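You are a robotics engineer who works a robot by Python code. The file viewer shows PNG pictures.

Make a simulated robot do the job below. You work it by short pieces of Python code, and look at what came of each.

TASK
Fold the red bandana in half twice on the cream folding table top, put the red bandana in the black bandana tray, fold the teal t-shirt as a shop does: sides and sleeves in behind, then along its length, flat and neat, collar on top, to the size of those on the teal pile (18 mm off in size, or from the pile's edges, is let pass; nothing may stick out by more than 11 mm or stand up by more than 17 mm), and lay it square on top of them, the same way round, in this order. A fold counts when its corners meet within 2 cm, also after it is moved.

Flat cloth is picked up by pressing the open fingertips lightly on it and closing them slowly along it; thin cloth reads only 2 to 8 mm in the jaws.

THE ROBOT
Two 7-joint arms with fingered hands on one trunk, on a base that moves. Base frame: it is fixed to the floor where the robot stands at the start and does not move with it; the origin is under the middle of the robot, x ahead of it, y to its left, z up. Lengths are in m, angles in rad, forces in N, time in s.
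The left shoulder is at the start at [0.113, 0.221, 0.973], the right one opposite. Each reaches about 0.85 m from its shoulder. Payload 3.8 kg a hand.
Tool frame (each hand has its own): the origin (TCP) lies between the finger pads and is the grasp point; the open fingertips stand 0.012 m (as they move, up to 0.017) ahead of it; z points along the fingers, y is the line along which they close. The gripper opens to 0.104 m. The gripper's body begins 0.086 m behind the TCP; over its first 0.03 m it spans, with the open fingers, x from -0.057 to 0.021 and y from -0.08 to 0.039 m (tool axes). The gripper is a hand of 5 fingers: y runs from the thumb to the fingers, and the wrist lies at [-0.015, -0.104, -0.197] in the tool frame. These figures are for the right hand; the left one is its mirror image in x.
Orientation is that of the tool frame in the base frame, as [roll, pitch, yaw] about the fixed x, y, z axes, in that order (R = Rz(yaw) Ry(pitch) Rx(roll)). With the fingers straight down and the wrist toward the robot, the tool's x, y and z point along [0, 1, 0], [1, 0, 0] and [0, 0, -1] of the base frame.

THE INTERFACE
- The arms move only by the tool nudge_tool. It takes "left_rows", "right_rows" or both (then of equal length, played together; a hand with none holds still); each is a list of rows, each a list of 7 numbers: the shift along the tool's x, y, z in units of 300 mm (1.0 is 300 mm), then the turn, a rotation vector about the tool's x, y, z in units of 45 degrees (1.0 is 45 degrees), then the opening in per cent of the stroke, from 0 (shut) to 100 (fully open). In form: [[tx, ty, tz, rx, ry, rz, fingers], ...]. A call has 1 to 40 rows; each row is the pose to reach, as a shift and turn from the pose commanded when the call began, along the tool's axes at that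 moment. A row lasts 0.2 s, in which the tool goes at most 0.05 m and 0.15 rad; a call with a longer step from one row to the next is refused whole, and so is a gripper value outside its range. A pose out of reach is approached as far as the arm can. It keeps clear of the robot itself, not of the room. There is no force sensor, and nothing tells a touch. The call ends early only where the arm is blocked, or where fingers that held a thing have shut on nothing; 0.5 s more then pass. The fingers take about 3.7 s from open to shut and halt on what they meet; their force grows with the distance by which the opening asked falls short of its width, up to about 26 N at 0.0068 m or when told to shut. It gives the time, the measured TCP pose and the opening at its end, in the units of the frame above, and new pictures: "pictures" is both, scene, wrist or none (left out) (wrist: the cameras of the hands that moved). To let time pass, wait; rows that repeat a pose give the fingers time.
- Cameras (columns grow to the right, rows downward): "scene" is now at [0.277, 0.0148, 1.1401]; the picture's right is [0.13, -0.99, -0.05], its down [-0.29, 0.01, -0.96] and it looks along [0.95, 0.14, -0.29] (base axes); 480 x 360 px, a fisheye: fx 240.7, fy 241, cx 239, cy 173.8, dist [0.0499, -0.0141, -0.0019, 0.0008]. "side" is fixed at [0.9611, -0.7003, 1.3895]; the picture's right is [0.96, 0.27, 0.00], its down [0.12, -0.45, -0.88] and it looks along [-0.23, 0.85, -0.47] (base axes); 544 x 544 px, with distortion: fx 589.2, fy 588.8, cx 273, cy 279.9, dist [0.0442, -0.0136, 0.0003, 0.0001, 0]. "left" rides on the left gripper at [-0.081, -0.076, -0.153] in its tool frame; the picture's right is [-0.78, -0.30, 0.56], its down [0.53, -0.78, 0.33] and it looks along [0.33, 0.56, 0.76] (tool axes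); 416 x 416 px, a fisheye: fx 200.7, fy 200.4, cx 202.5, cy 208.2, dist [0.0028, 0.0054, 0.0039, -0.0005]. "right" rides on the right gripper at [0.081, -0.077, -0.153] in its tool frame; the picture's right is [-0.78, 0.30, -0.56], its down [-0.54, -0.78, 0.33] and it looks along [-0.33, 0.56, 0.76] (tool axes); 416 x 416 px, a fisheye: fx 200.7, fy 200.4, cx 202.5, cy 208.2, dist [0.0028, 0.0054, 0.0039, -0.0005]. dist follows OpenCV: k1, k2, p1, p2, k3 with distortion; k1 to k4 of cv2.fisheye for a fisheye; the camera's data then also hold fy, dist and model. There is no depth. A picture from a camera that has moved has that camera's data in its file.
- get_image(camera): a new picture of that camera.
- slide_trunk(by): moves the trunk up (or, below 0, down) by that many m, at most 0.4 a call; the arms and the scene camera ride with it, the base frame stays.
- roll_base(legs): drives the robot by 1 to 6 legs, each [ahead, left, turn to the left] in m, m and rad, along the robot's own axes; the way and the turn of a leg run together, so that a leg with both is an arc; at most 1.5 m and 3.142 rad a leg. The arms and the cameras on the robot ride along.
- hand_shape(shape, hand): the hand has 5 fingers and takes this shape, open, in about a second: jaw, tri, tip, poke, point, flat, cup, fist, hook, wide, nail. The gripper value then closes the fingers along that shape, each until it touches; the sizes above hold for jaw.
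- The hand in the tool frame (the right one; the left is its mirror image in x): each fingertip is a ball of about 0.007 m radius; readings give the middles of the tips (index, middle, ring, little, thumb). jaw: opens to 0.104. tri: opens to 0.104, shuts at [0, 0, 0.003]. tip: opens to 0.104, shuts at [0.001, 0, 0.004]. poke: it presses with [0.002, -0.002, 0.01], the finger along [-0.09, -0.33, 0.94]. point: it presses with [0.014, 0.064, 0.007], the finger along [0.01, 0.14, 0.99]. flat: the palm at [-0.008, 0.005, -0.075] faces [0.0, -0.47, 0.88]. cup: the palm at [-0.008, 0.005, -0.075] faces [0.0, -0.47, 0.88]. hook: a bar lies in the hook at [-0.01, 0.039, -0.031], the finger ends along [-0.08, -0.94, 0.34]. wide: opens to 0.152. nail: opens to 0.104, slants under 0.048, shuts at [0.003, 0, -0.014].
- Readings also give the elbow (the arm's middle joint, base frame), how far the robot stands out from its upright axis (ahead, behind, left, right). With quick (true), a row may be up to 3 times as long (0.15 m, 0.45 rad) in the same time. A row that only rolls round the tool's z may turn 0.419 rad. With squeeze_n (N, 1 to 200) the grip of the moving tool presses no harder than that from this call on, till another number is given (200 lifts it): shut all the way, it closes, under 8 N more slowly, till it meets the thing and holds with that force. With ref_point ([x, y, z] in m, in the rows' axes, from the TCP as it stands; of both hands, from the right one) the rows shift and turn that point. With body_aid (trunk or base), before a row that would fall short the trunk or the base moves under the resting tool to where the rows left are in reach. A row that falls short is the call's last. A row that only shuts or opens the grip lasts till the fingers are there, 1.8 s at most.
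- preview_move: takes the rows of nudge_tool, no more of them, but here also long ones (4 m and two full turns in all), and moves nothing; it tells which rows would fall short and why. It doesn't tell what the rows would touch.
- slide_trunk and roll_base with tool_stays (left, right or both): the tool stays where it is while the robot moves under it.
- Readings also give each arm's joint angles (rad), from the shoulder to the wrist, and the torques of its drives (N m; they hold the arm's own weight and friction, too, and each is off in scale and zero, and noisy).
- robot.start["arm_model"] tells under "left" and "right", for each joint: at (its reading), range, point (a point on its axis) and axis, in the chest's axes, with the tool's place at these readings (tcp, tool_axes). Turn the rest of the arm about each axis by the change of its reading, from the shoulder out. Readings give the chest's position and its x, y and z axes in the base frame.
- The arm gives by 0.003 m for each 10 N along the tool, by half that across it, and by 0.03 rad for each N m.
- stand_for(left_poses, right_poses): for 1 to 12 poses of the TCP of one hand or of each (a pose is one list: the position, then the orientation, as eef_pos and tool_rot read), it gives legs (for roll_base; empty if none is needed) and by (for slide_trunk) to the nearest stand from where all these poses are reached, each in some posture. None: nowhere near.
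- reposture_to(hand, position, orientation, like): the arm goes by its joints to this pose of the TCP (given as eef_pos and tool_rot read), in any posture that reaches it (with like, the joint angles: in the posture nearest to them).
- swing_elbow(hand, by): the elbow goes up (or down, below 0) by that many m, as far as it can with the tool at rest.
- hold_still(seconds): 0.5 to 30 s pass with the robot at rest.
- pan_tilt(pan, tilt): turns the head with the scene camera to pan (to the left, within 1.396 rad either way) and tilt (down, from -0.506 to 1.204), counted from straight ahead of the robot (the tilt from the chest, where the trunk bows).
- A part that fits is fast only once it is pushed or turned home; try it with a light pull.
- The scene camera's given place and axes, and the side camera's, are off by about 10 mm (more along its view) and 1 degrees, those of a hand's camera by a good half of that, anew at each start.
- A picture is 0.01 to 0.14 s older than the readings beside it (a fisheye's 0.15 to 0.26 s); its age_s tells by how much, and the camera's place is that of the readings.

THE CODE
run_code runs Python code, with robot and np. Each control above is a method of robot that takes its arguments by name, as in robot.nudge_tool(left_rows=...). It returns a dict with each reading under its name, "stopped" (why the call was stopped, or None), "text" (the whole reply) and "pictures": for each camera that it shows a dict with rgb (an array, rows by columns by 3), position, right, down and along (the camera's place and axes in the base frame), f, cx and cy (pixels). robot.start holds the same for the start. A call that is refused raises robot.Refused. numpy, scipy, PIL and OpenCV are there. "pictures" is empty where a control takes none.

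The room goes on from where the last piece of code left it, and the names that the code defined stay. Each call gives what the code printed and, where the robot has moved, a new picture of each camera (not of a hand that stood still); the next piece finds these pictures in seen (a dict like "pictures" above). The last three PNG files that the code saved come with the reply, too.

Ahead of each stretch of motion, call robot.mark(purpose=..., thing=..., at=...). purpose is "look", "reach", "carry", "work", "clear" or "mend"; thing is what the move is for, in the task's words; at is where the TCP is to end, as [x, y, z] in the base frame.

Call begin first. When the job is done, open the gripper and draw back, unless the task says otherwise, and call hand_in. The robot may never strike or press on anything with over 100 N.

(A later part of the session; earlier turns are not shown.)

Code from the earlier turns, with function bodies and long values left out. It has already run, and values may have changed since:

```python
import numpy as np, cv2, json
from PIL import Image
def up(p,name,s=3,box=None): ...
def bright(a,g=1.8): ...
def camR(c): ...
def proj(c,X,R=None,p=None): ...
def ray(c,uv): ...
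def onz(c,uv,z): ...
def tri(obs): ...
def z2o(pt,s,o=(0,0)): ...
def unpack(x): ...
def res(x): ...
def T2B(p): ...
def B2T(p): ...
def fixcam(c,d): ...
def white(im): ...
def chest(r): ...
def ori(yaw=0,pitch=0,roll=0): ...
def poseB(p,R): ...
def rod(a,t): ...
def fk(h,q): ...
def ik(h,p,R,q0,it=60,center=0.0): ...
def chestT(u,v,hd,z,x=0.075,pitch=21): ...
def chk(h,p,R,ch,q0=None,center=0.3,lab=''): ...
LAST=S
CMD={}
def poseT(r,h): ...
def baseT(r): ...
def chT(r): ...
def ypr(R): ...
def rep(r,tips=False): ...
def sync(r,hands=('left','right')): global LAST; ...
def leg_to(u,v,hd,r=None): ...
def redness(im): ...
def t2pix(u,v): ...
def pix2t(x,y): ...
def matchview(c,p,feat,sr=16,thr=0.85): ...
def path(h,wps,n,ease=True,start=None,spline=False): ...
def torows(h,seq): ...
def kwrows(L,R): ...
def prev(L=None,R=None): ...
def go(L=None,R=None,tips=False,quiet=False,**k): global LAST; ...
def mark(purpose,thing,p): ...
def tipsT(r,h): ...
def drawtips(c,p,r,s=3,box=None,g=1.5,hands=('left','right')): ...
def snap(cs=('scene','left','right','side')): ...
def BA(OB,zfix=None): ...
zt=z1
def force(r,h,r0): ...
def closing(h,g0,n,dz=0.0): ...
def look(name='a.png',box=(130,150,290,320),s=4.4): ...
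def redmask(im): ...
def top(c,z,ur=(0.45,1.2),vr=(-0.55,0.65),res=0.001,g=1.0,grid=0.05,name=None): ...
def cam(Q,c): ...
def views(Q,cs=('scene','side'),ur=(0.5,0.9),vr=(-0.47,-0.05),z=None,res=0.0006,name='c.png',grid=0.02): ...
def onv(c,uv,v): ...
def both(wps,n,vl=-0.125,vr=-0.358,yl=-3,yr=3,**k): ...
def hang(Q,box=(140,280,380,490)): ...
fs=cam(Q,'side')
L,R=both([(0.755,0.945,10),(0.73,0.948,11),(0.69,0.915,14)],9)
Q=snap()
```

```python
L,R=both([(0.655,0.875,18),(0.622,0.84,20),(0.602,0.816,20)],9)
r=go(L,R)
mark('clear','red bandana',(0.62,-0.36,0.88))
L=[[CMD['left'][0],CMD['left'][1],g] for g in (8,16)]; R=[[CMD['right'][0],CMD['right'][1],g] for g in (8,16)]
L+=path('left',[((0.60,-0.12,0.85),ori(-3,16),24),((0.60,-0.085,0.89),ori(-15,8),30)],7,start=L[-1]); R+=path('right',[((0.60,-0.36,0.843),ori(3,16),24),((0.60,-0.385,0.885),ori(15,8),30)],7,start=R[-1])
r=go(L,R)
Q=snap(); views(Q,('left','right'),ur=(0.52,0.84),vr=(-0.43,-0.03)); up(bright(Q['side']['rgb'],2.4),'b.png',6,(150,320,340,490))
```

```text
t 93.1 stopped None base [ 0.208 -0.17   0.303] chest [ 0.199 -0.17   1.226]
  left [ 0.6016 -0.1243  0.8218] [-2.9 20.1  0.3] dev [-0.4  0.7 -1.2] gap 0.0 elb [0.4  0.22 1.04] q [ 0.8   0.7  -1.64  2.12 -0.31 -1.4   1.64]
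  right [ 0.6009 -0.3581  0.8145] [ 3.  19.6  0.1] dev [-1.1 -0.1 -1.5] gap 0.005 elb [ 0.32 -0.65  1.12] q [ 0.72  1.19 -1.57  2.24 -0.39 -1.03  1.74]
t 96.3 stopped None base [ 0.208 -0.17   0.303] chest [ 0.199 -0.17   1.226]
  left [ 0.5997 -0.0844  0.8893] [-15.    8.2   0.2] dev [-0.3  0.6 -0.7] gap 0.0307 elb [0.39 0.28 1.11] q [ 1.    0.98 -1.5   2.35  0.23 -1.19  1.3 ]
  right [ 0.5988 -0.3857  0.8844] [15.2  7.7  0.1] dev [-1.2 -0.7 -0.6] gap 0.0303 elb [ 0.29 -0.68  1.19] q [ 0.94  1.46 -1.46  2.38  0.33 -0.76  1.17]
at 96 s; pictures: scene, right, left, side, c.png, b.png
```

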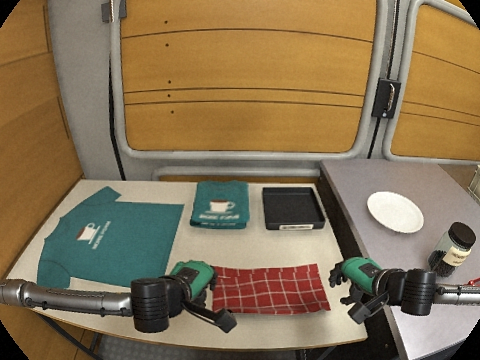

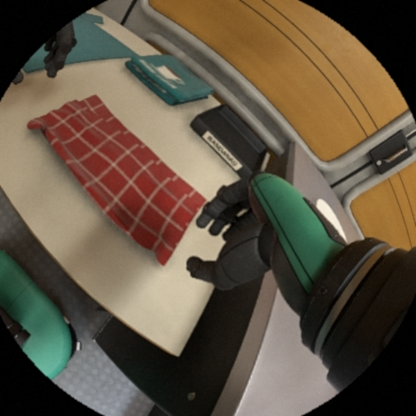

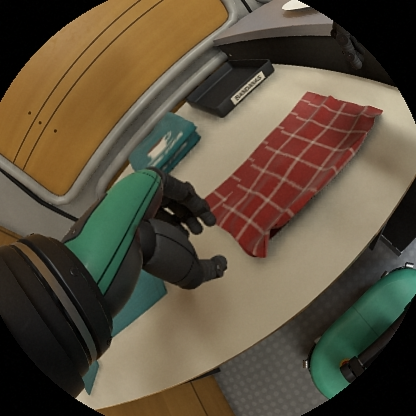

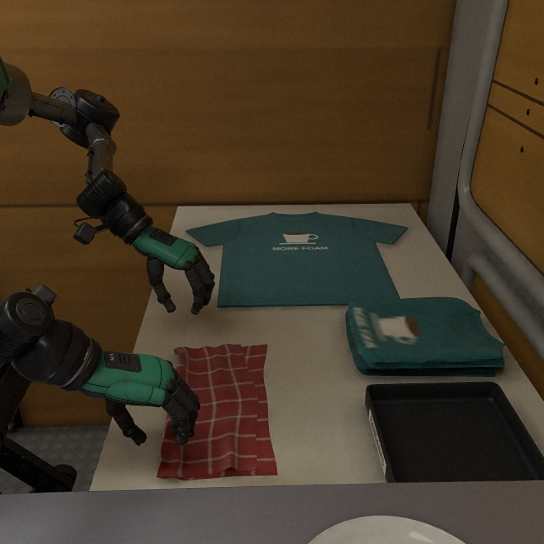

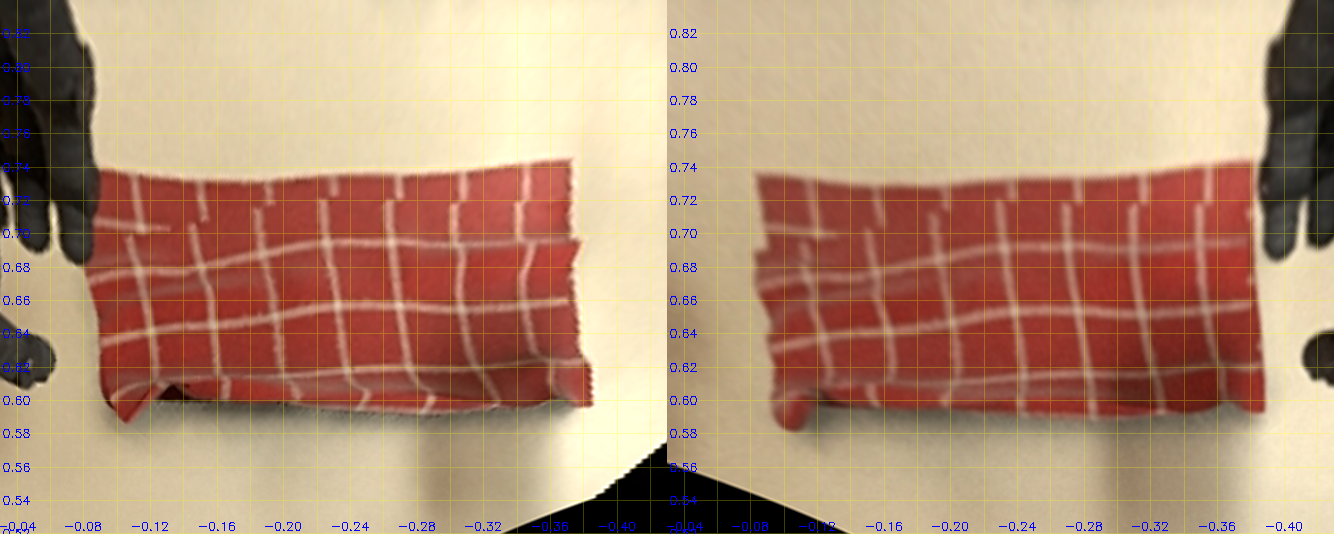

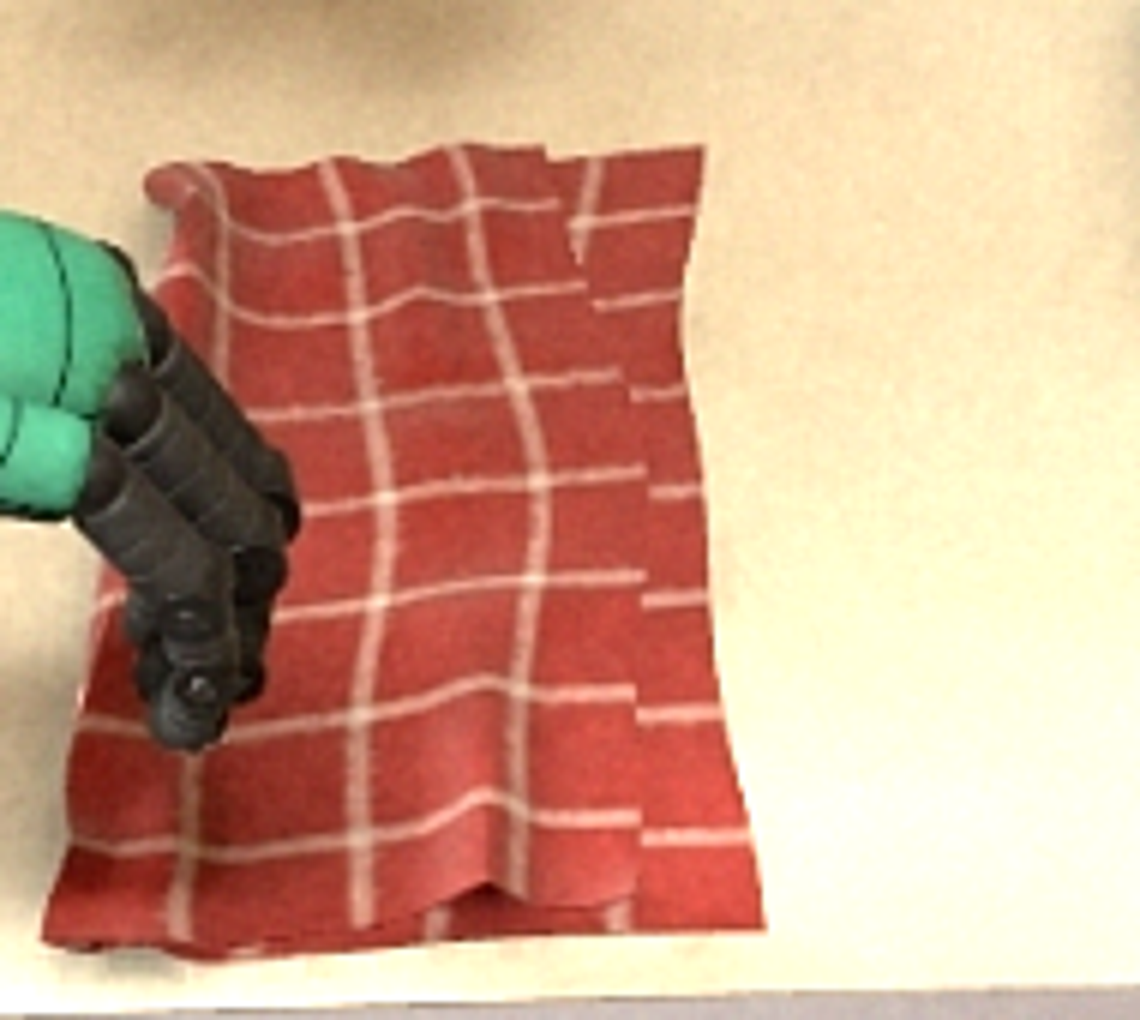

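```python
mark('work','red bandana',(0.705,-0.352,0.812))
Rl,Rr=ori(0,-8),ori(0,-8)
L=path('left',[((0.652,-0.110,0.845),Rl,30),((0.656,-0.110,0.8215),Rl,30)],9); R=path('right',[((0.675,-0.350,0.838),Rr,30),((0.680,-0.350,0.813),Rr,30)],9)
r=go(L,R,tips=True)
Qa=snap()
L=path('left',[((0.680,-0.109,0.8205),)],4); R=path('right',[((0.696,-0.351,0.812),)],4)
r=go(L,R,tips=True)
Q=snap()
ims=[np.hstack([top(cam(q,c),zt+.002,ur=(0.56,0.80),vr=vr,g=1.3,res=0.0004,grid=0.02) for c,vr in(('left',(-0.30,-0.04)),('right',(-0.42,-0.16)))]) for q in (Qa,Q)]
Image.fromarray(np.vstack(ims)).save('c.png'); up(bright(Q['side']['rgb'],2.4),'b.png',5,(150,320,340,490))
```

```text
t 98.6 stopped None base [ 0.208 -0.17   0.303] chest [ 0.199 -0.17   1.226]
  left [ 0.6549 -0.1095  0.8213] [-0.  -7.8 -0. ] dev [-1.1  0.5 -0.2] gap 0.031 elb [0.44 0.2  1.08] q [ 1.02  0.64 -1.45  1.87  0.52 -1.31  1.32]
    tips [[-0.0057, 0.0234, 0.0038], [0.011, 0.0227, 0.0028], [0.0268, 0.0233, 0.0002], [0.0436, 0.025, -0.0122], [0.0, -0.0223, 0.0031]] tq [8.14, 0.14, 5.27, 2.36, -0.35, 0.16, 0.0]
  right [ 0.68   -0.3506  0.8136] [-0.1 -7.9 -0.1] dev [-0.  -0.6  0.6] gap 0.0304 elb [ 0.4  -0.61  1.12] q [ 1.05  0.94 -1.47  1.87  0.65 -1.07  1.15]
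    tips [[0.0065, 0.0213, 0.0042], [-0.0112, 0.0219, 0.002], [-0.0282, 0.023, 0.0013], [-0.0425, 0.0249, -0.0127], [0.0001, -0.0233, 0.003]] tq [10.77, 2.88, 5.83, 2.22, -0.02, 0.45, -0.02]
t 100.0 stopped None base [ 0.208 -0.17   0.303] chest [ 0.198 -0.169  1.226]
  left [ 0.6787 -0.1088  0.8215] [ 0.  -7.7 -0.1] dev [-1.3  0.2  1. ] gap 0.031 elb [0.45 0.19 1.08] q [ 1.03  0.61 -1.44  1.78  0.56 -1.28  1.26]
    tips [[-0.0057, 0.0234, 0.0038], [0.0108, 0.0228, 0.0039], [0.0268, 0.0233, 0.0002], [0.0436, 0.025, -0.0122], [0.0, -0.0223, 0.0031]] tq [8.75, 1.32, 5.05, 2.29, -0.36, 0.11, 0.04]
  right [ 0.6949 -0.3504  0.8139] [-0.  -7.7  0. ] dev [-1.1  0.6  1.9] gap 0.0307 elb [ 0.41 -0.6   1.12] q [ 1.06  0.91 -1.46  1.81  0.67 -1.05  1.12]
    tips [[0.0053, 0.0217, 0.0035], [-0.0102, 0.0231, 0.0046], [-0.0282, 0.023, 0.0013], [-0.0425, 0.0249, -0.0127], [0.0001, -0.0233, 0.003]] tq [11.36, 4.93, 5.23, 1.47, -0.04, 0.29, -0.12]
at 100 s; pictures: scene, right, left, side, c.png, b.png
```

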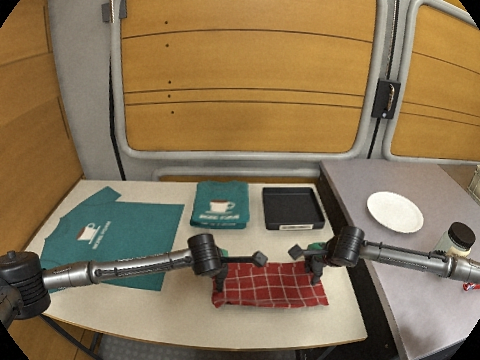

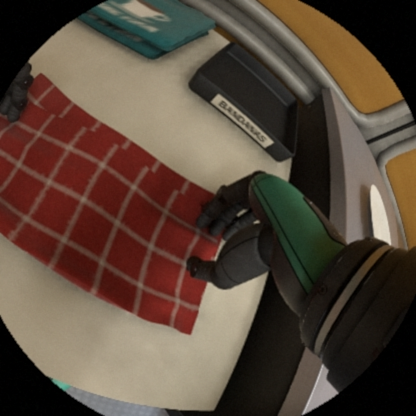

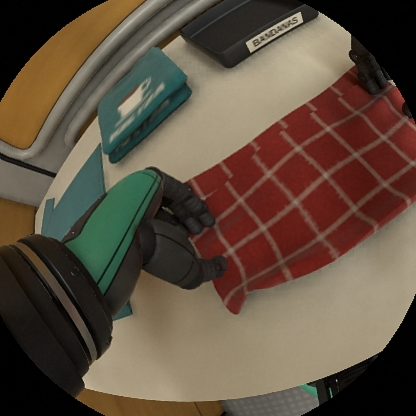

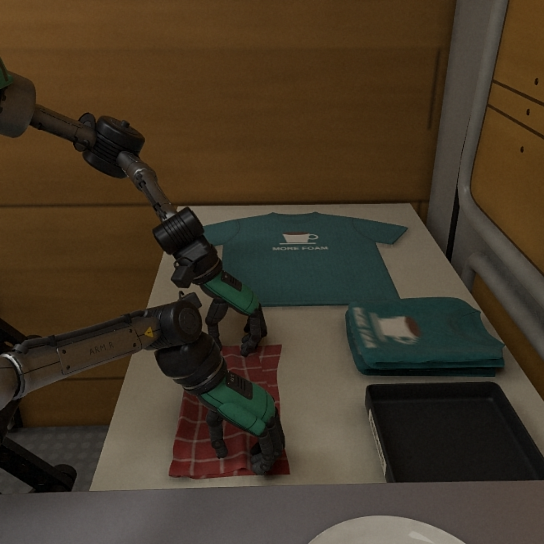

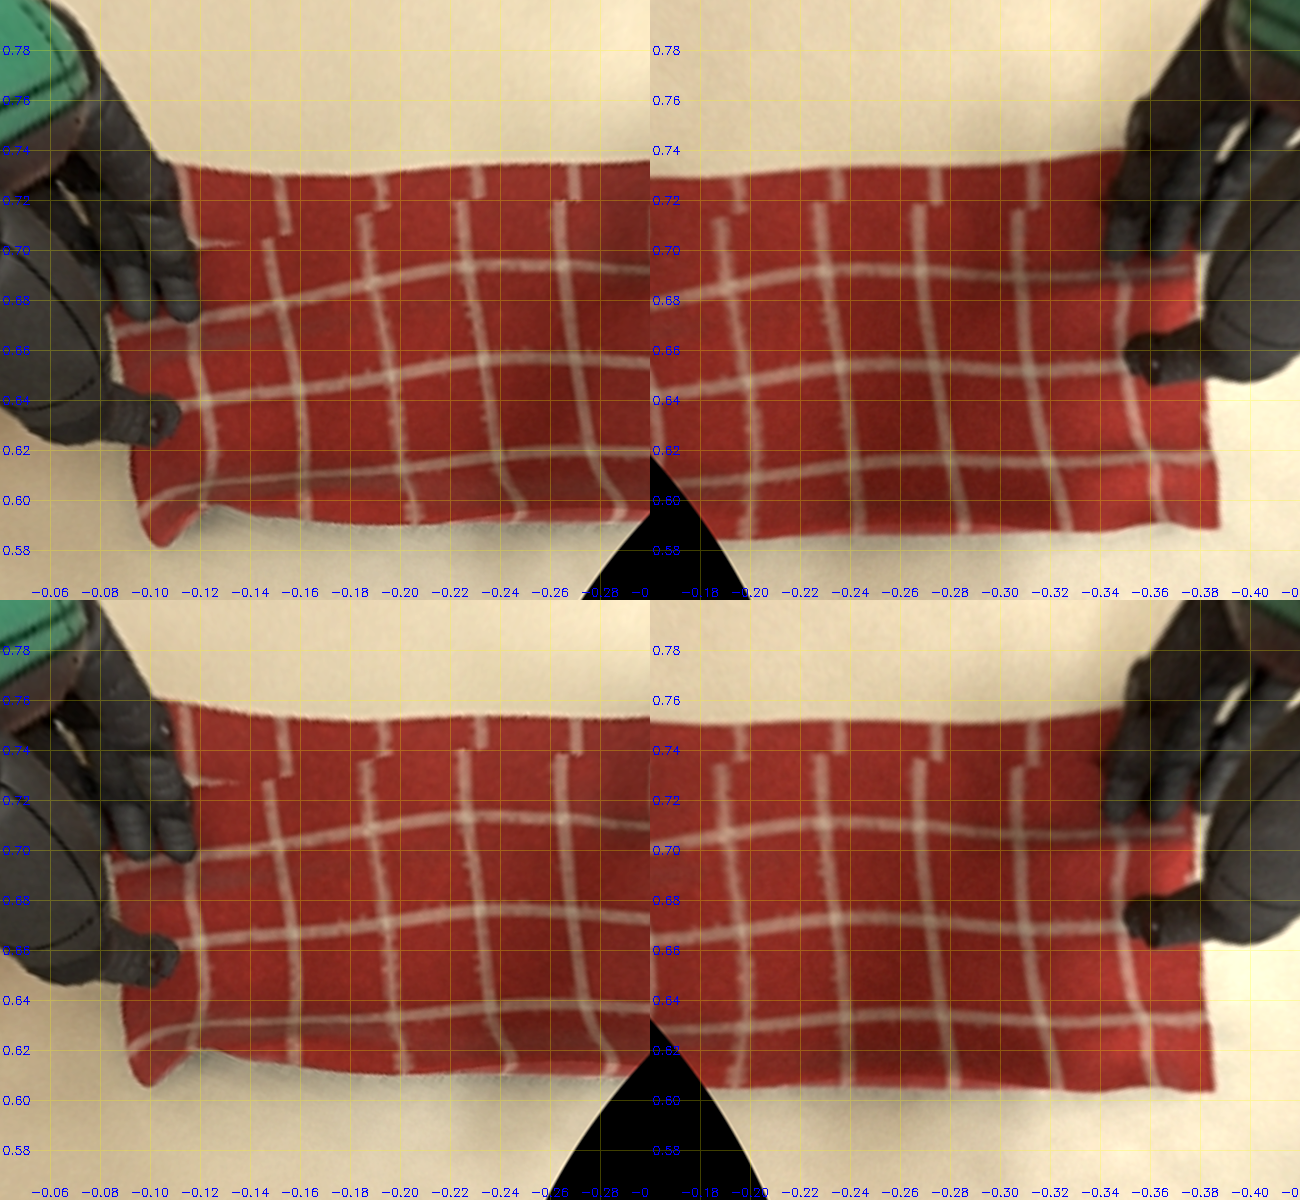

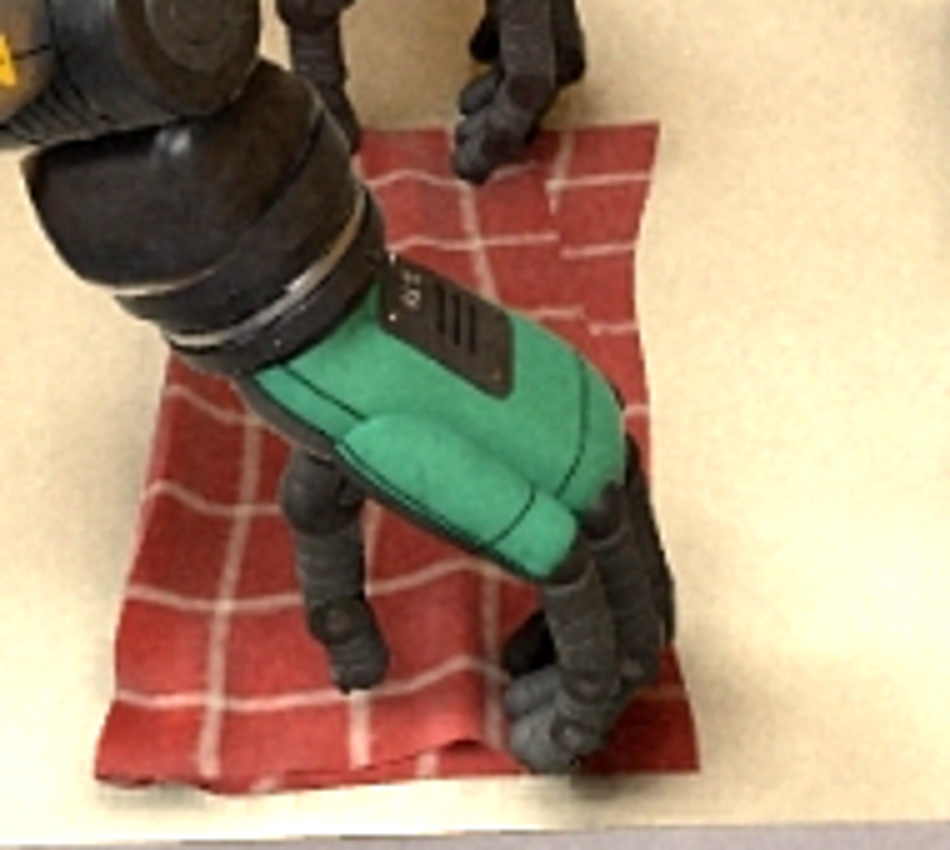

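```python
mark('mend','red bandana',(0.59,-0.358,0.817))
L=path('left',[((0.675,-0.109,0.85),),((0.60,-0.112,0.858),),((0.566,-0.114,0.845),),((0.563,-0.114,0.8255),)],11)
R=path('right',[((0.69,-0.351,0.843),),((0.61,-0.355,0.85),),((0.569,-0.357,0.838),),((0.566,-0.357,0.817),)],11)
L+=path('left',[((0.600,-0.114,0.8255),)],5,start=L[-1]); R+=path('right',[((0.592,-0.357,0.817),)],5,start=R[-1])
r=go(L,R)
def bview(Q):
    Image.fromarray(np.hstack([top(cam(Q,c),zt+.002,ur=(0.56,0.80),vr=vr,g=1.3,res=0.0004,grid=0.02) for c,vr in(('left',(-0.30,-0.04)),('right',(-0.42,-0.16)))])).save('c.png'); up(bright(Q['side']['rgb'],2.4),'b.png',6,(140,320,320,490))
Q=snap(); bview(Q)
```

```text
t 103.7 stopped None base [ 0.208 -0.17   0.303] chest [ 0.199 -0.17   1.226]
  left [ 0.6001 -0.1134  0.8243] [-0.  -7.9  0.1] dev [ 0.1  0.6 -1.2] gap 0.0313 elb [0.43 0.22 1.07] q [ 0.97  0.69 -1.48  2.05  0.45 -1.41  1.42]
  right [ 0.5914 -0.3577  0.8155] [ 0.  -8.1 -0.2] dev [-0.6 -0.7 -1.5] gap 0.0315 elb [ 0.36 -0.64  1.13] q [ 0.99  1.13 -1.54  2.18  0.5  -1.12  1.32]
at 104 s; pictures: scene, right, left, side, c.png, b.png
```

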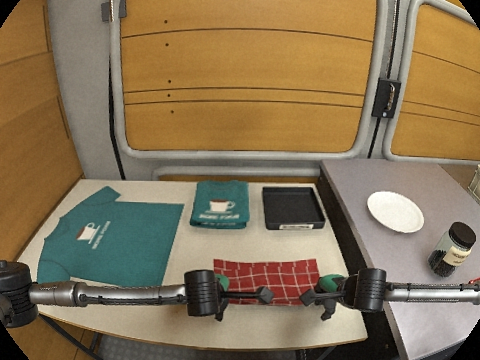

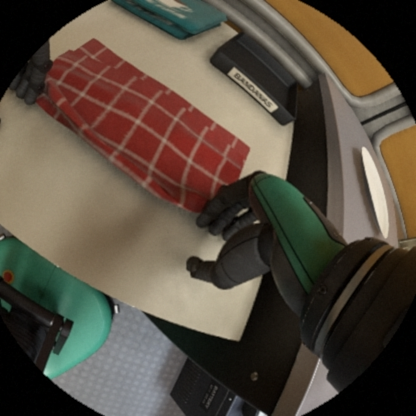

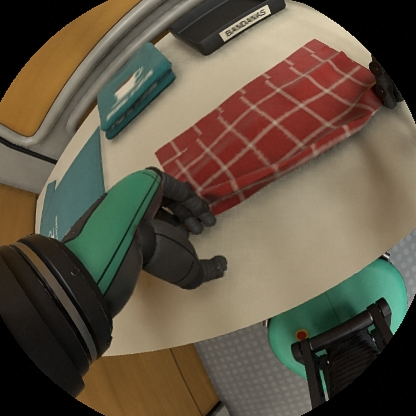

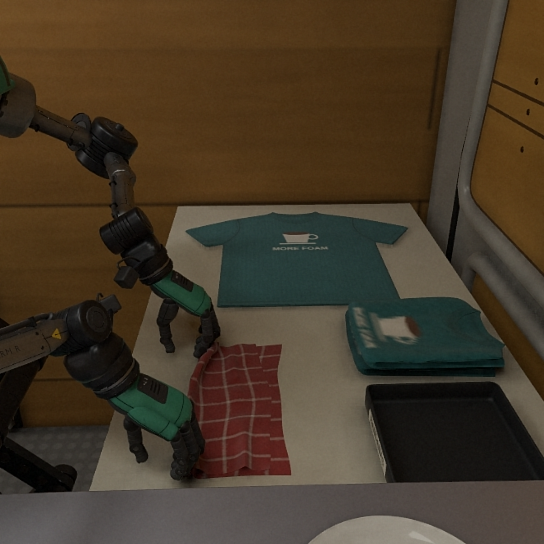

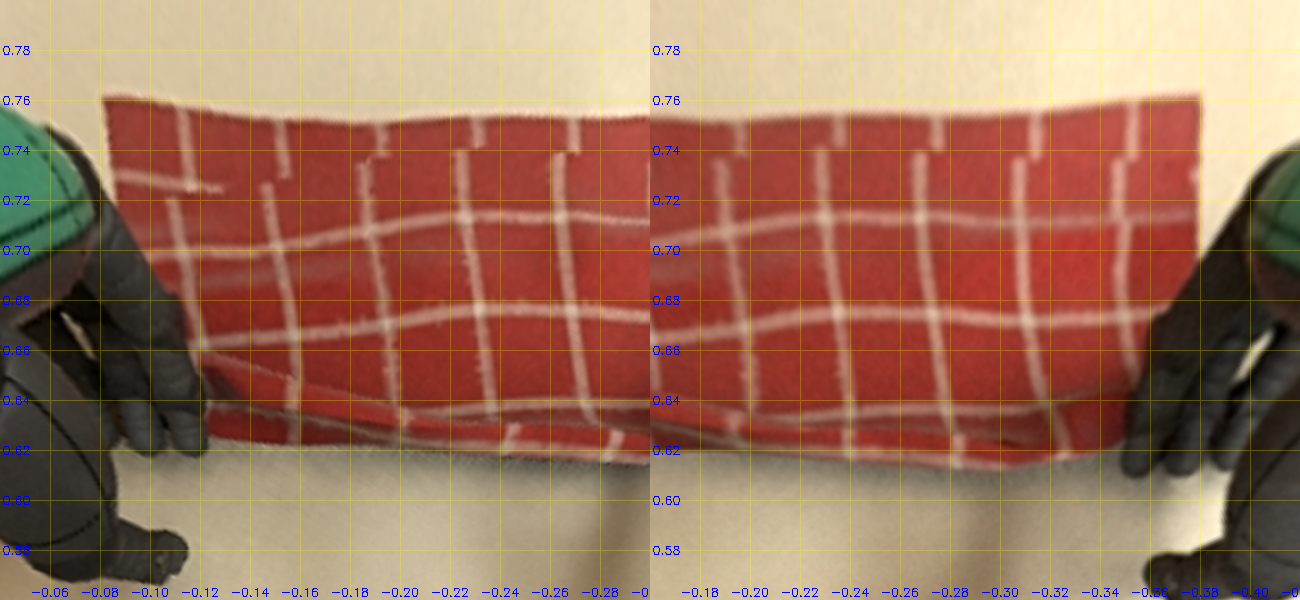

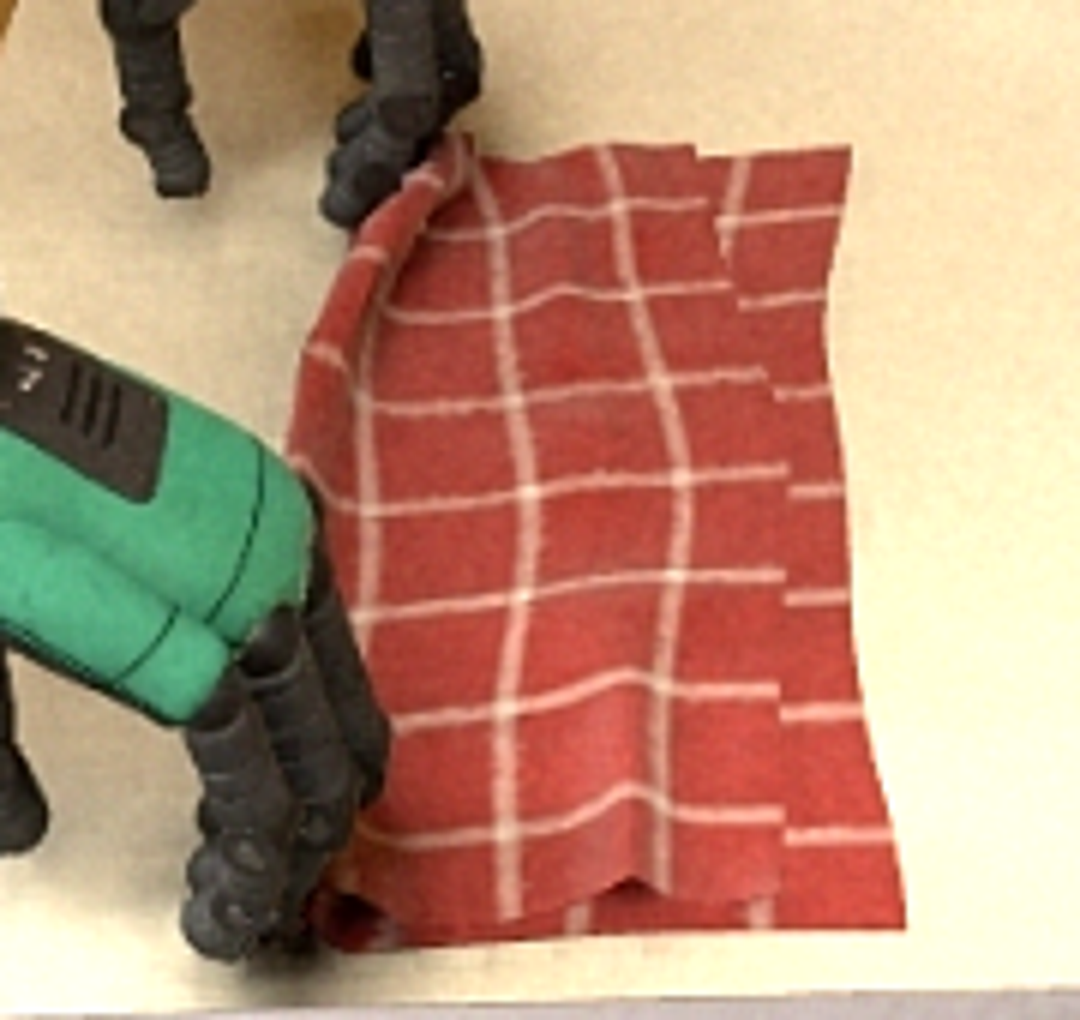

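```python
mark('mend','red bandana',(0.63,-0.35,0.812))
L=path('left',[((0.597,-0.114,0.845),ori(0,-5),33),((0.615,-0.118,0.858),ori(-2,0),36),((0.632,-0.122,0.852),ori(-3,2),36)],7)
R=path('right',[((0.590,-0.357,0.838),ori(0,-5),33),((0.61,-0.354,0.85),ori(2,0),36),((0.625,-0.352,0.845),ori(3,2),36)],7)
r=go(L,R)
Q=snap(); bview(Q)
```

```text
t 105.6 stopped None base [ 0.208 -0.17   0.303] chest [ 0.199 -0.17   1.227]
  left [ 0.6308 -0.1215  0.8503] [-3.1  1.9  0.2] dev [-1.2  0.5 -1.7] gap 0.0374 elb [0.44 0.22 1.08] q [ 1.    0.69 -1.5   2.08  0.31 -1.37  1.42]
  right [ 0.6244 -0.3529  0.8442] [2.8 1.6 0.2] dev [-0.6 -0.9 -0.8] gap 0.0374 elb [ 0.36 -0.65  1.14] q [ 0.98  1.15 -1.5   2.21  0.35 -1.06  1.34]
at 106 s; pictures: scene, right, left, side, c.png, b.png
```

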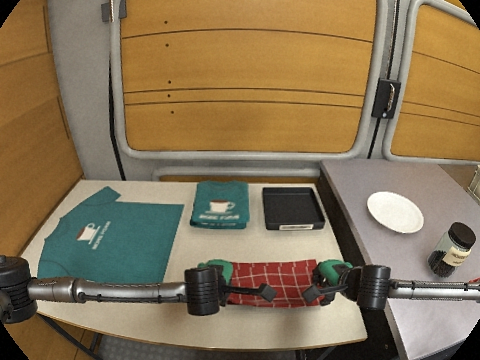

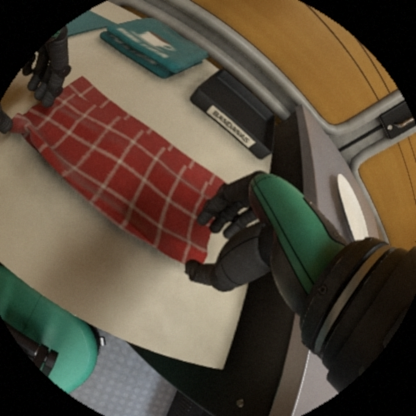

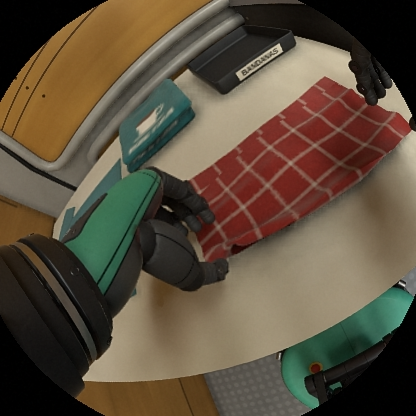

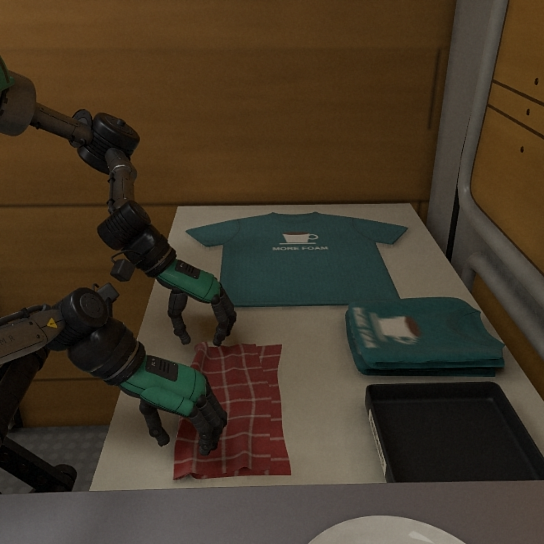

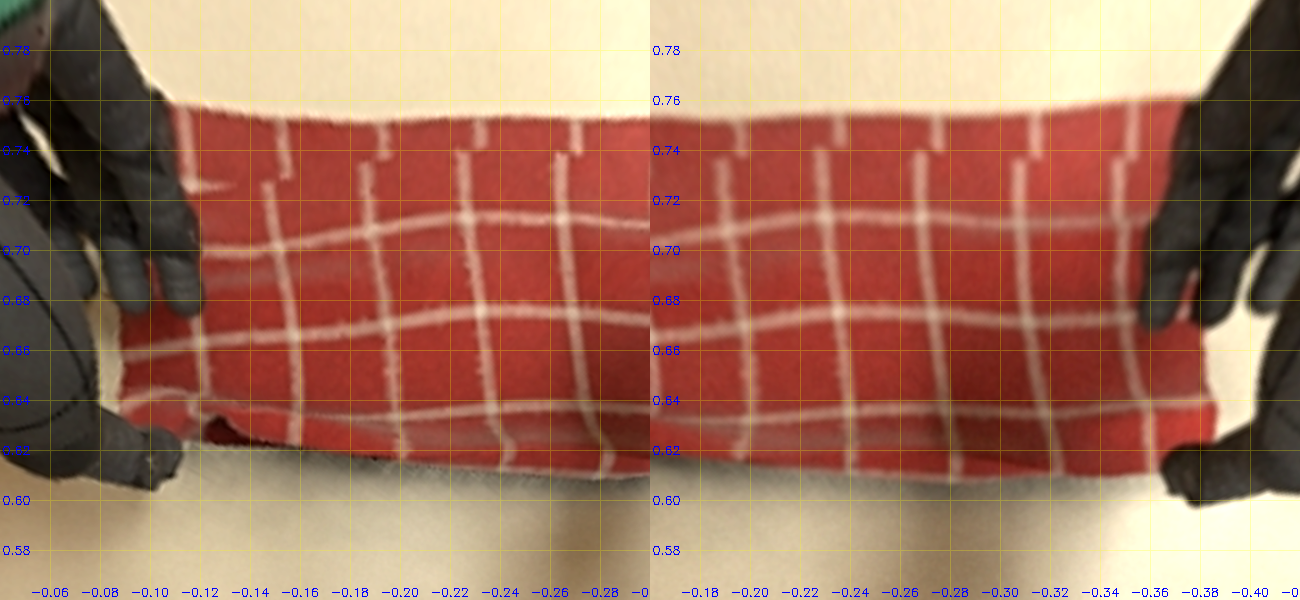

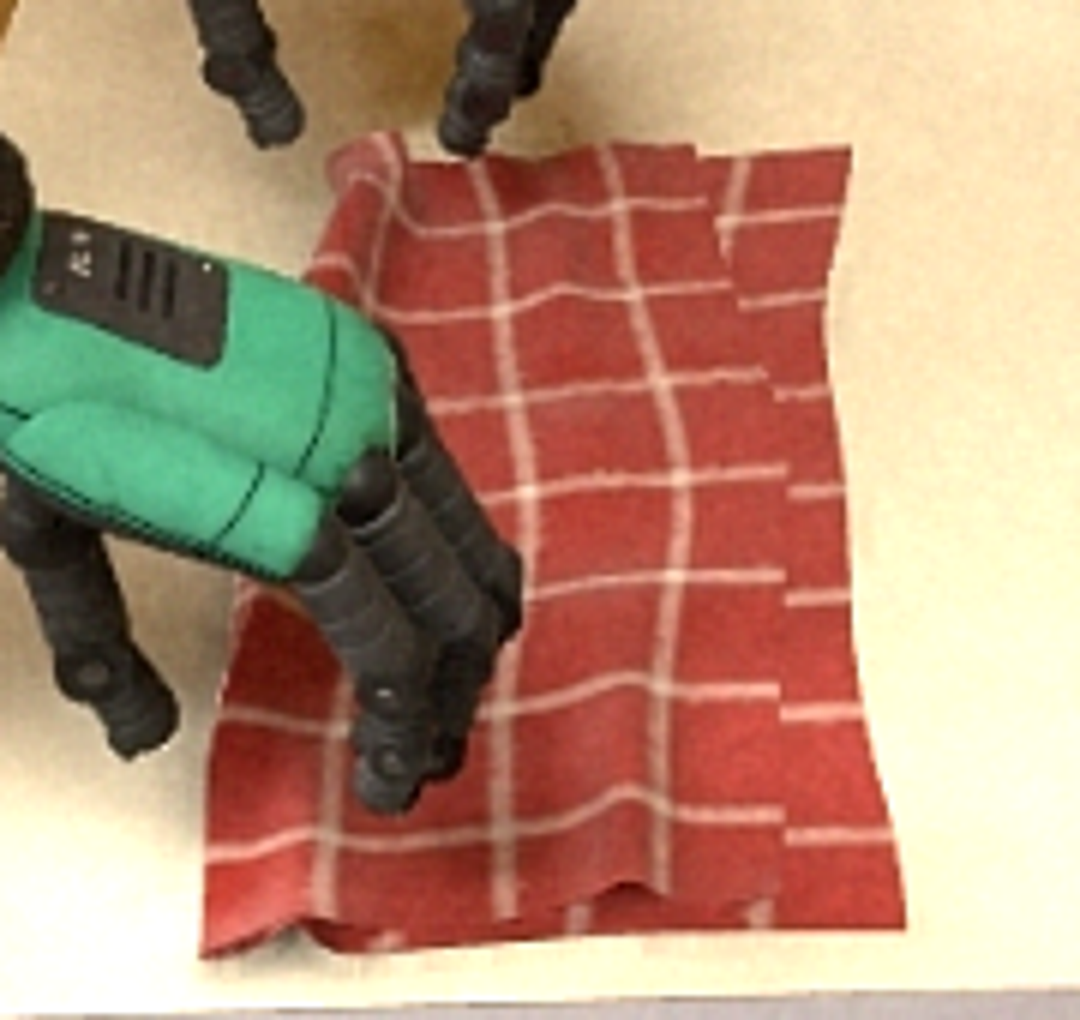

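```python
L=path('left',[((0.625,-0.08,0.89),ori(-3,5),45),((0.58,0.06,0.94),ori(-5,15),55)],18)
R=path('right',[((0.64,-0.32,0.875),ori(-10,1),60),((0.680,-0.238,0.86),ori(-62,1),100),((0.681,-0.236,0.809),ori(-65,1),100)],18)
R2=path('right',[((0.675,-0.236,0.809),ori(25,1)),((0.64,-0.236,0.809),ori(115,1))],32,start=R[-1],ease=False)
R3=path('right',[((0.565,-0.236,0.809),)],6,start=R2[-1])
prev(L,R); prev(None,[R[4],R[10],R[-1],R2[5],R2[10],R2[15],R2[20],R2[25],R2[-1],R3[-1]])
q=LAST['right_joint angles']
for s in [R[-1],R2[8],R2[16],R2[24],R2[-1],R3[-1]]: q=chk('right',s[0],s[1],chT(LAST),q,center=0.1)
```

```text
left hand would fall short: row 14, 15, 16, 17, 18 (row 14: joint 4 at its end (1 is at the shoulder); short by 0.014 m and 0.017 rad; the last pose is in reach with the trunk moved by 0.05 m; with body_aid the robot looks for a place from which the rows are in reach)
left fingertips at the last pose, as now bent (base frame): [[0.563, 0.227, 0.942], [0.559, 0.243, 0.942], [0.556, 0.259, 0.946], [0.551, 0.274, 0.958], [0.512, 0.222, 0.929]]
right fingertips at the last pose, as now bent (base frame): [[0.741, -0.043, 0.804], [0.728, -0.054, 0.804], [0.716, -0.066, 0.807], [0.706, -0.077, 0.82], [0.702, -0.008, 0.804]]
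every row is in reach
right fingertips at the last pose, as now bent (base frame): [[0.587, -0.046, 0.804], [0.6, -0.036, 0.804], [0.612, -0.024, 0.807], [0.622, -0.012, 0.82], [0.627, -0.082, 0.804]]
 r [ 0.68 -0.24  0.81] err 0.000 q [ 0.99  0.25 -1.41  1.44  0.45 -1.91  2.24] marg 0.10 j6 elb [ 0.47 -0.43  1.05]
 r [ 0.68 -0.24  0.81] err 0.000 q [ 1.1   0.57 -1.62  1.8   0.36 -1.4   1.69] marg 0.61 j6 elb [ 0.46 -0.52  1.09]
 r [ 0.67 -0.24  0.81] err 0.000 q [ 1.22  0.77 -1.74  1.85  0.57 -0.75  0.97] marg 0.67 j4 elb [ 0.45 -0.57  1.13]
 r [ 0.66 -0.24  0.81] err 0.000 q [ 1.45  0.73 -1.97  1.64  1.83 -0.47 -0.67] marg 0.59 j3 elb [ 0.47 -0.57  1.17]
 r [ 0.64 -0.24  0.81] err 0.000 q [ 1.28  0.61 -1.7   1.39  2.05 -1.03 -1.49] marg 0.81 j5 elb [ 0.48 -0.54  1.13]
 r [ 0.56 -0.24  0.81] err 0.000 q [ 1.25  0.78 -1.73  1.73  1.9  -0.91 -1.32] marg 0.78 j4 elb [ 0.45 -0.57  1.13]
at 106 s; pictures: scene, side
```

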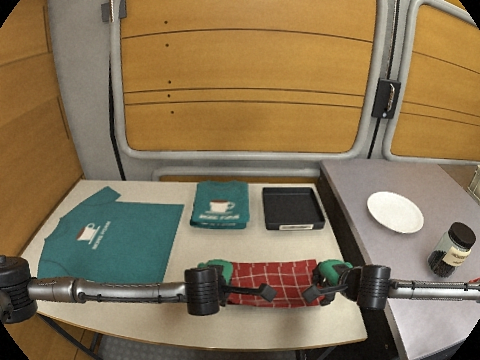

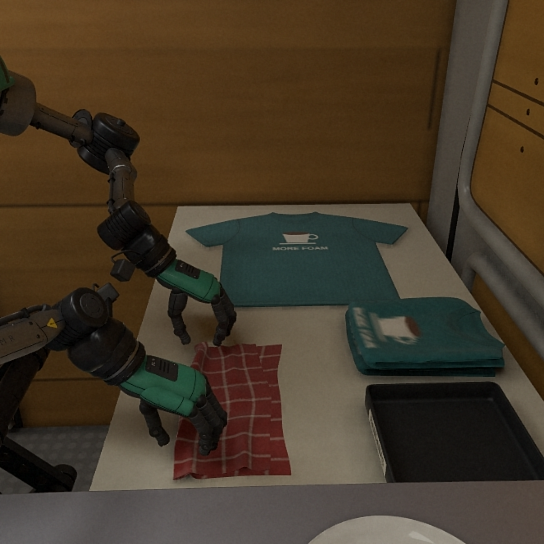

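```python
mark('mend','red bandana',(0.565,-0.236,0.81))
L=path('left',[((0.635,-0.08,0.89),ori(-3,4),45),((0.68,0.07,0.92),ori(-5,8),55)],18)
R=path('right',[((0.64,-0.32,0.875),ori(-10,1),60),((0.680,-0.238,0.86),ori(-62,1),100),((0.681,-0.236,0.8095),ori(-65,1),100)],18)
r=go(L,R,tips=True)
d=(poseT(r,'right')[0]-CMD['right'][0])[2]; print(d)
```

```text
t 109.9 stopped None base [ 0.208 -0.17   0.303] chest [ 0.199 -0.17   1.226]
  left [0.679  0.0708 0.9187] [-4.9  7.8  0.1] dev [-1.   0.8 -1.3] gap 0.0559 elb [0.33 0.33 1.17] q [ 1.07  1.32 -1.36  2.19  0.55 -0.91  1.11]
    tips [[-0.0062, 0.0355, 0.0042], [0.0113, 0.0349, 0.0037], [0.0275, 0.0348, 0.0], [0.0432, 0.0379, -0.0116], [-0.001, -0.0359, 0.0027]] tq [6.86, 4.45, 6.63, 1.87, -0.67, 0.28, 0.01]
  right [ 0.6803 -0.2368  0.8104] [-64.9   1.3  -0.2] dev [-0.7 -0.8  0.9] gap 0.0984 elb [ 0.47 -0.43  1.05] q [ 0.97  0.25 -1.38  1.45  0.42 -1.93  2.22]
    tips [[0.0062, 0.0564, 0.0028], [-0.0111, 0.0593, 0.0028], [-0.0275, 0.0593, 0.0004], [-0.0415, 0.0537, -0.0172], [-0.0002, -0.0604, 0.0014]] tq [12.31, -0.51, 4.87, 2.83, 0.13, 0.33, -0.09]
0.0009000000000001229
at 110 s; pictures: scene, right, left, side
```

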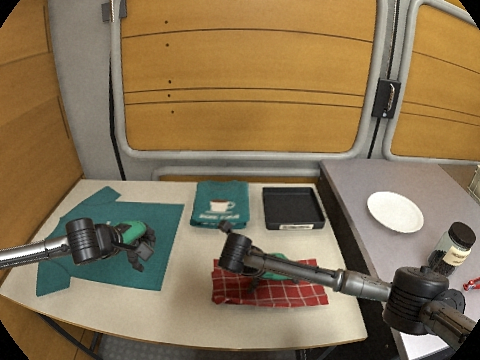

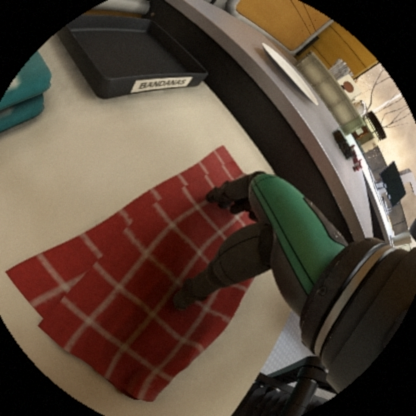

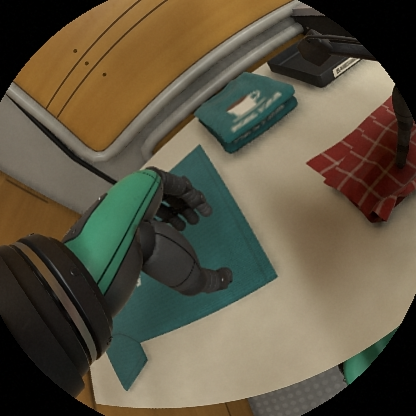

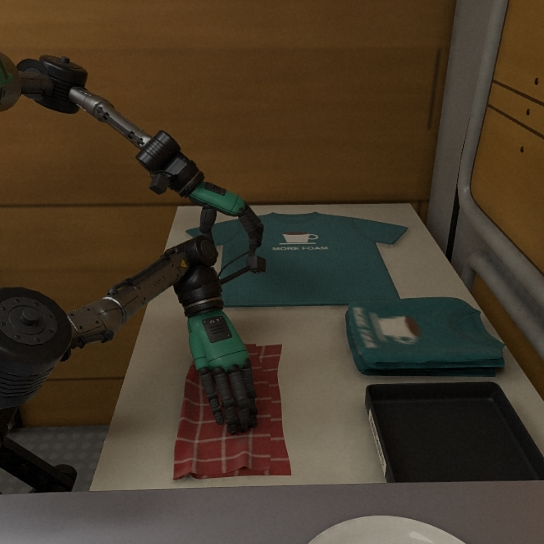

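```python
R=path('right',[((0.681,-0.236,0.807),ori(-65,0.7))],1)
R+=path('right',[((0.678,-0.236,0.807),ori(25,0.7))],16,start=R[-1])
r=go(None,R,tips=True)
Q=snap(); views(Q,('scene','side'),ur=(0.46,0.88),vr=(-0.45,-0.03))
```

```text
t 113.8 stopped None base [ 0.208 -0.17   0.303] chest [ 0.199 -0.17   1.226]
  left [0.6787 0.0707 0.919 ] [-4.9  7.8  0.2] dev [-1.3  0.7 -1. ] gap 0.0559 elb [0.33 0.33 1.17] q [ 1.07  1.32 -1.36  2.19  0.55 -0.91  1.11]
    tips [[-0.0062, 0.0355, 0.0042], [0.0113, 0.0349, 0.0037], [0.0275, 0.0348, 0.0], [0.0432, 0.0379, -0.0116], [-0.001, -0.0359, 0.0027]] tq [6.89, 4.52, 6.72, 1.75, -0.58, 0.35, 0.0]
  right [ 0.6784 -0.2359  0.8096] [24.7  1.4  0. ] dev [0.4 0.1 2.6] gap 0.0968 elb [ 0.45 -0.57  1.12] q [ 1.18  0.76 -1.69  1.85  0.5  -0.84  1.08]
    tips [[0.0062, 0.0564, 0.0028], [-0.0109, 0.0589, 0.0045], [-0.0275, 0.0593, 0.0004], [-0.0425, 0.0549, -0.0181], [-0.0002, -0.0604, 0.0014]] tq [10.2, 2.37, 4.01, 1.81, 0.12, 0.49, -0.09]
at 114 s; pictures: scene, right, side, c.png
```

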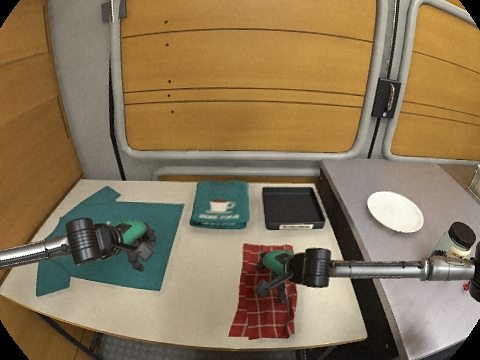

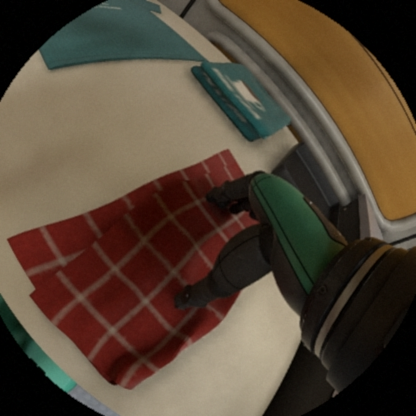

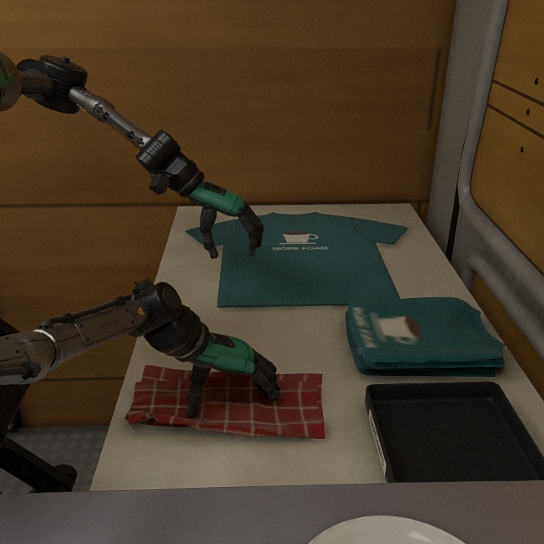

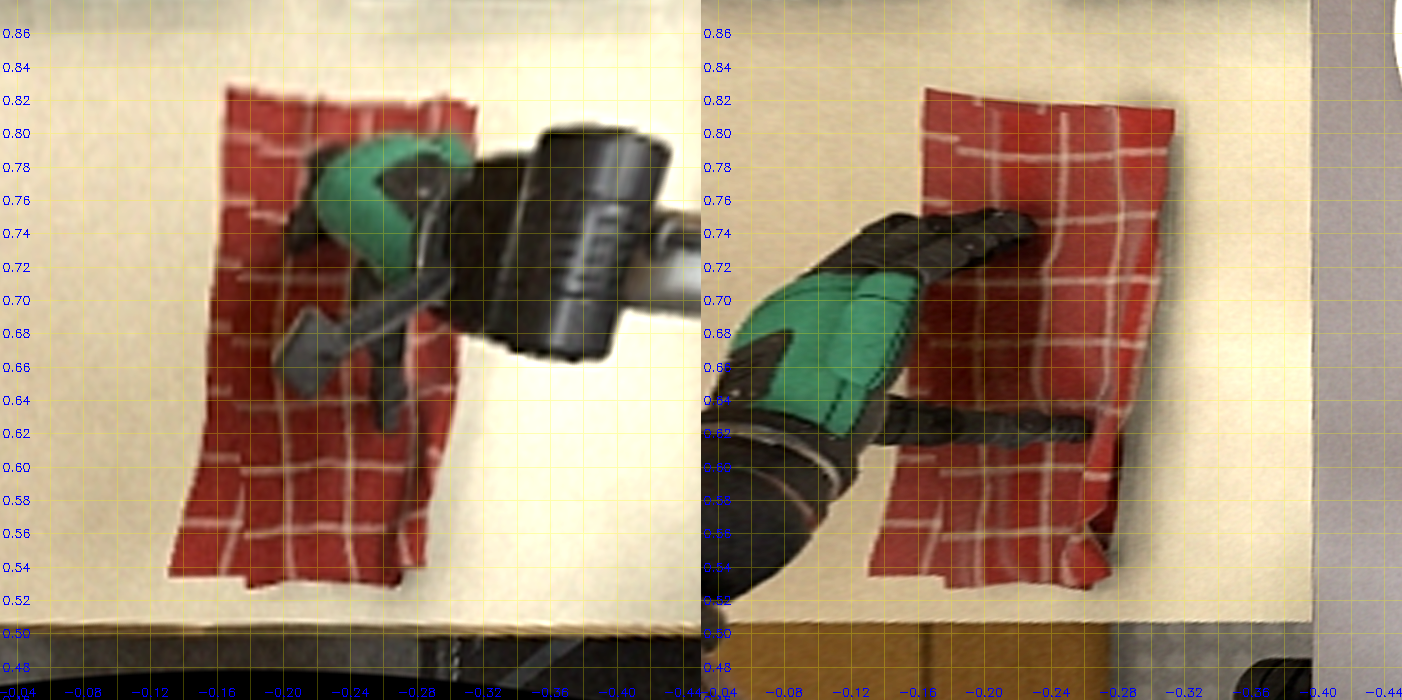

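```python
R=path('right',[((0.668,-0.234,0.807),ori(80,0.7)),((0.635,-0.232,0.807),ori(114,0.7)),((0.60,-0.23,0.807),ori(121,0.7)),((0.556,-0.23,0.807),ori(121,0.7))],22)
r=go(None,R,tips=True)
Q=snap(); views(Q,('scene','side'),ur=(0.42,0.74),vr=(-0.45,-0.03))
```

```text
t 121.0 stopped None base [ 0.208 -0.17   0.303] chest [ 0.199 -0.17   1.225]
  left [0.6791 0.0708 0.9189] [-4.9  7.8  0.2] dev [-0.9  0.8 -1.1] gap 0.0559 elb [0.33 0.33 1.17] q [ 1.07  1.32 -1.36  2.19  0.55 -0.91  1.11]
    tips [[-0.0062, 0.0355, 0.0042], [0.0113, 0.0349, 0.0037], [0.0275, 0.0348, 0.0], [0.0432, 0.0379, -0.0116], [-0.001, -0.0359, 0.0027]] tq [6.95, 4.76, 6.66, 1.72, -0.62, 0.37, 0.0]
  right [ 0.5564 -0.2299  0.8091] [120.9   0.8  -0.2] dev [0.4 0.1 2.1] gap 0.092 elb [ 0.46 -0.57  1.14] q [ 1.32  0.74 -1.81  1.73  1.95 -0.92 -1.4 ]
    tips [[0.0062, 0.0564, 0.0028], [-0.0109, 0.0589, 0.0045], [-0.0275, 0.0593, 0.0004], [-0.0433, 0.0563, -0.018], [0.0009, -0.0564, 0.0015]] tq [11.63, 1.05, 3.81, 1.47, 0.15, -0.2, 0.07]
at 121 s; pictures: scene, right, side, c.png
```

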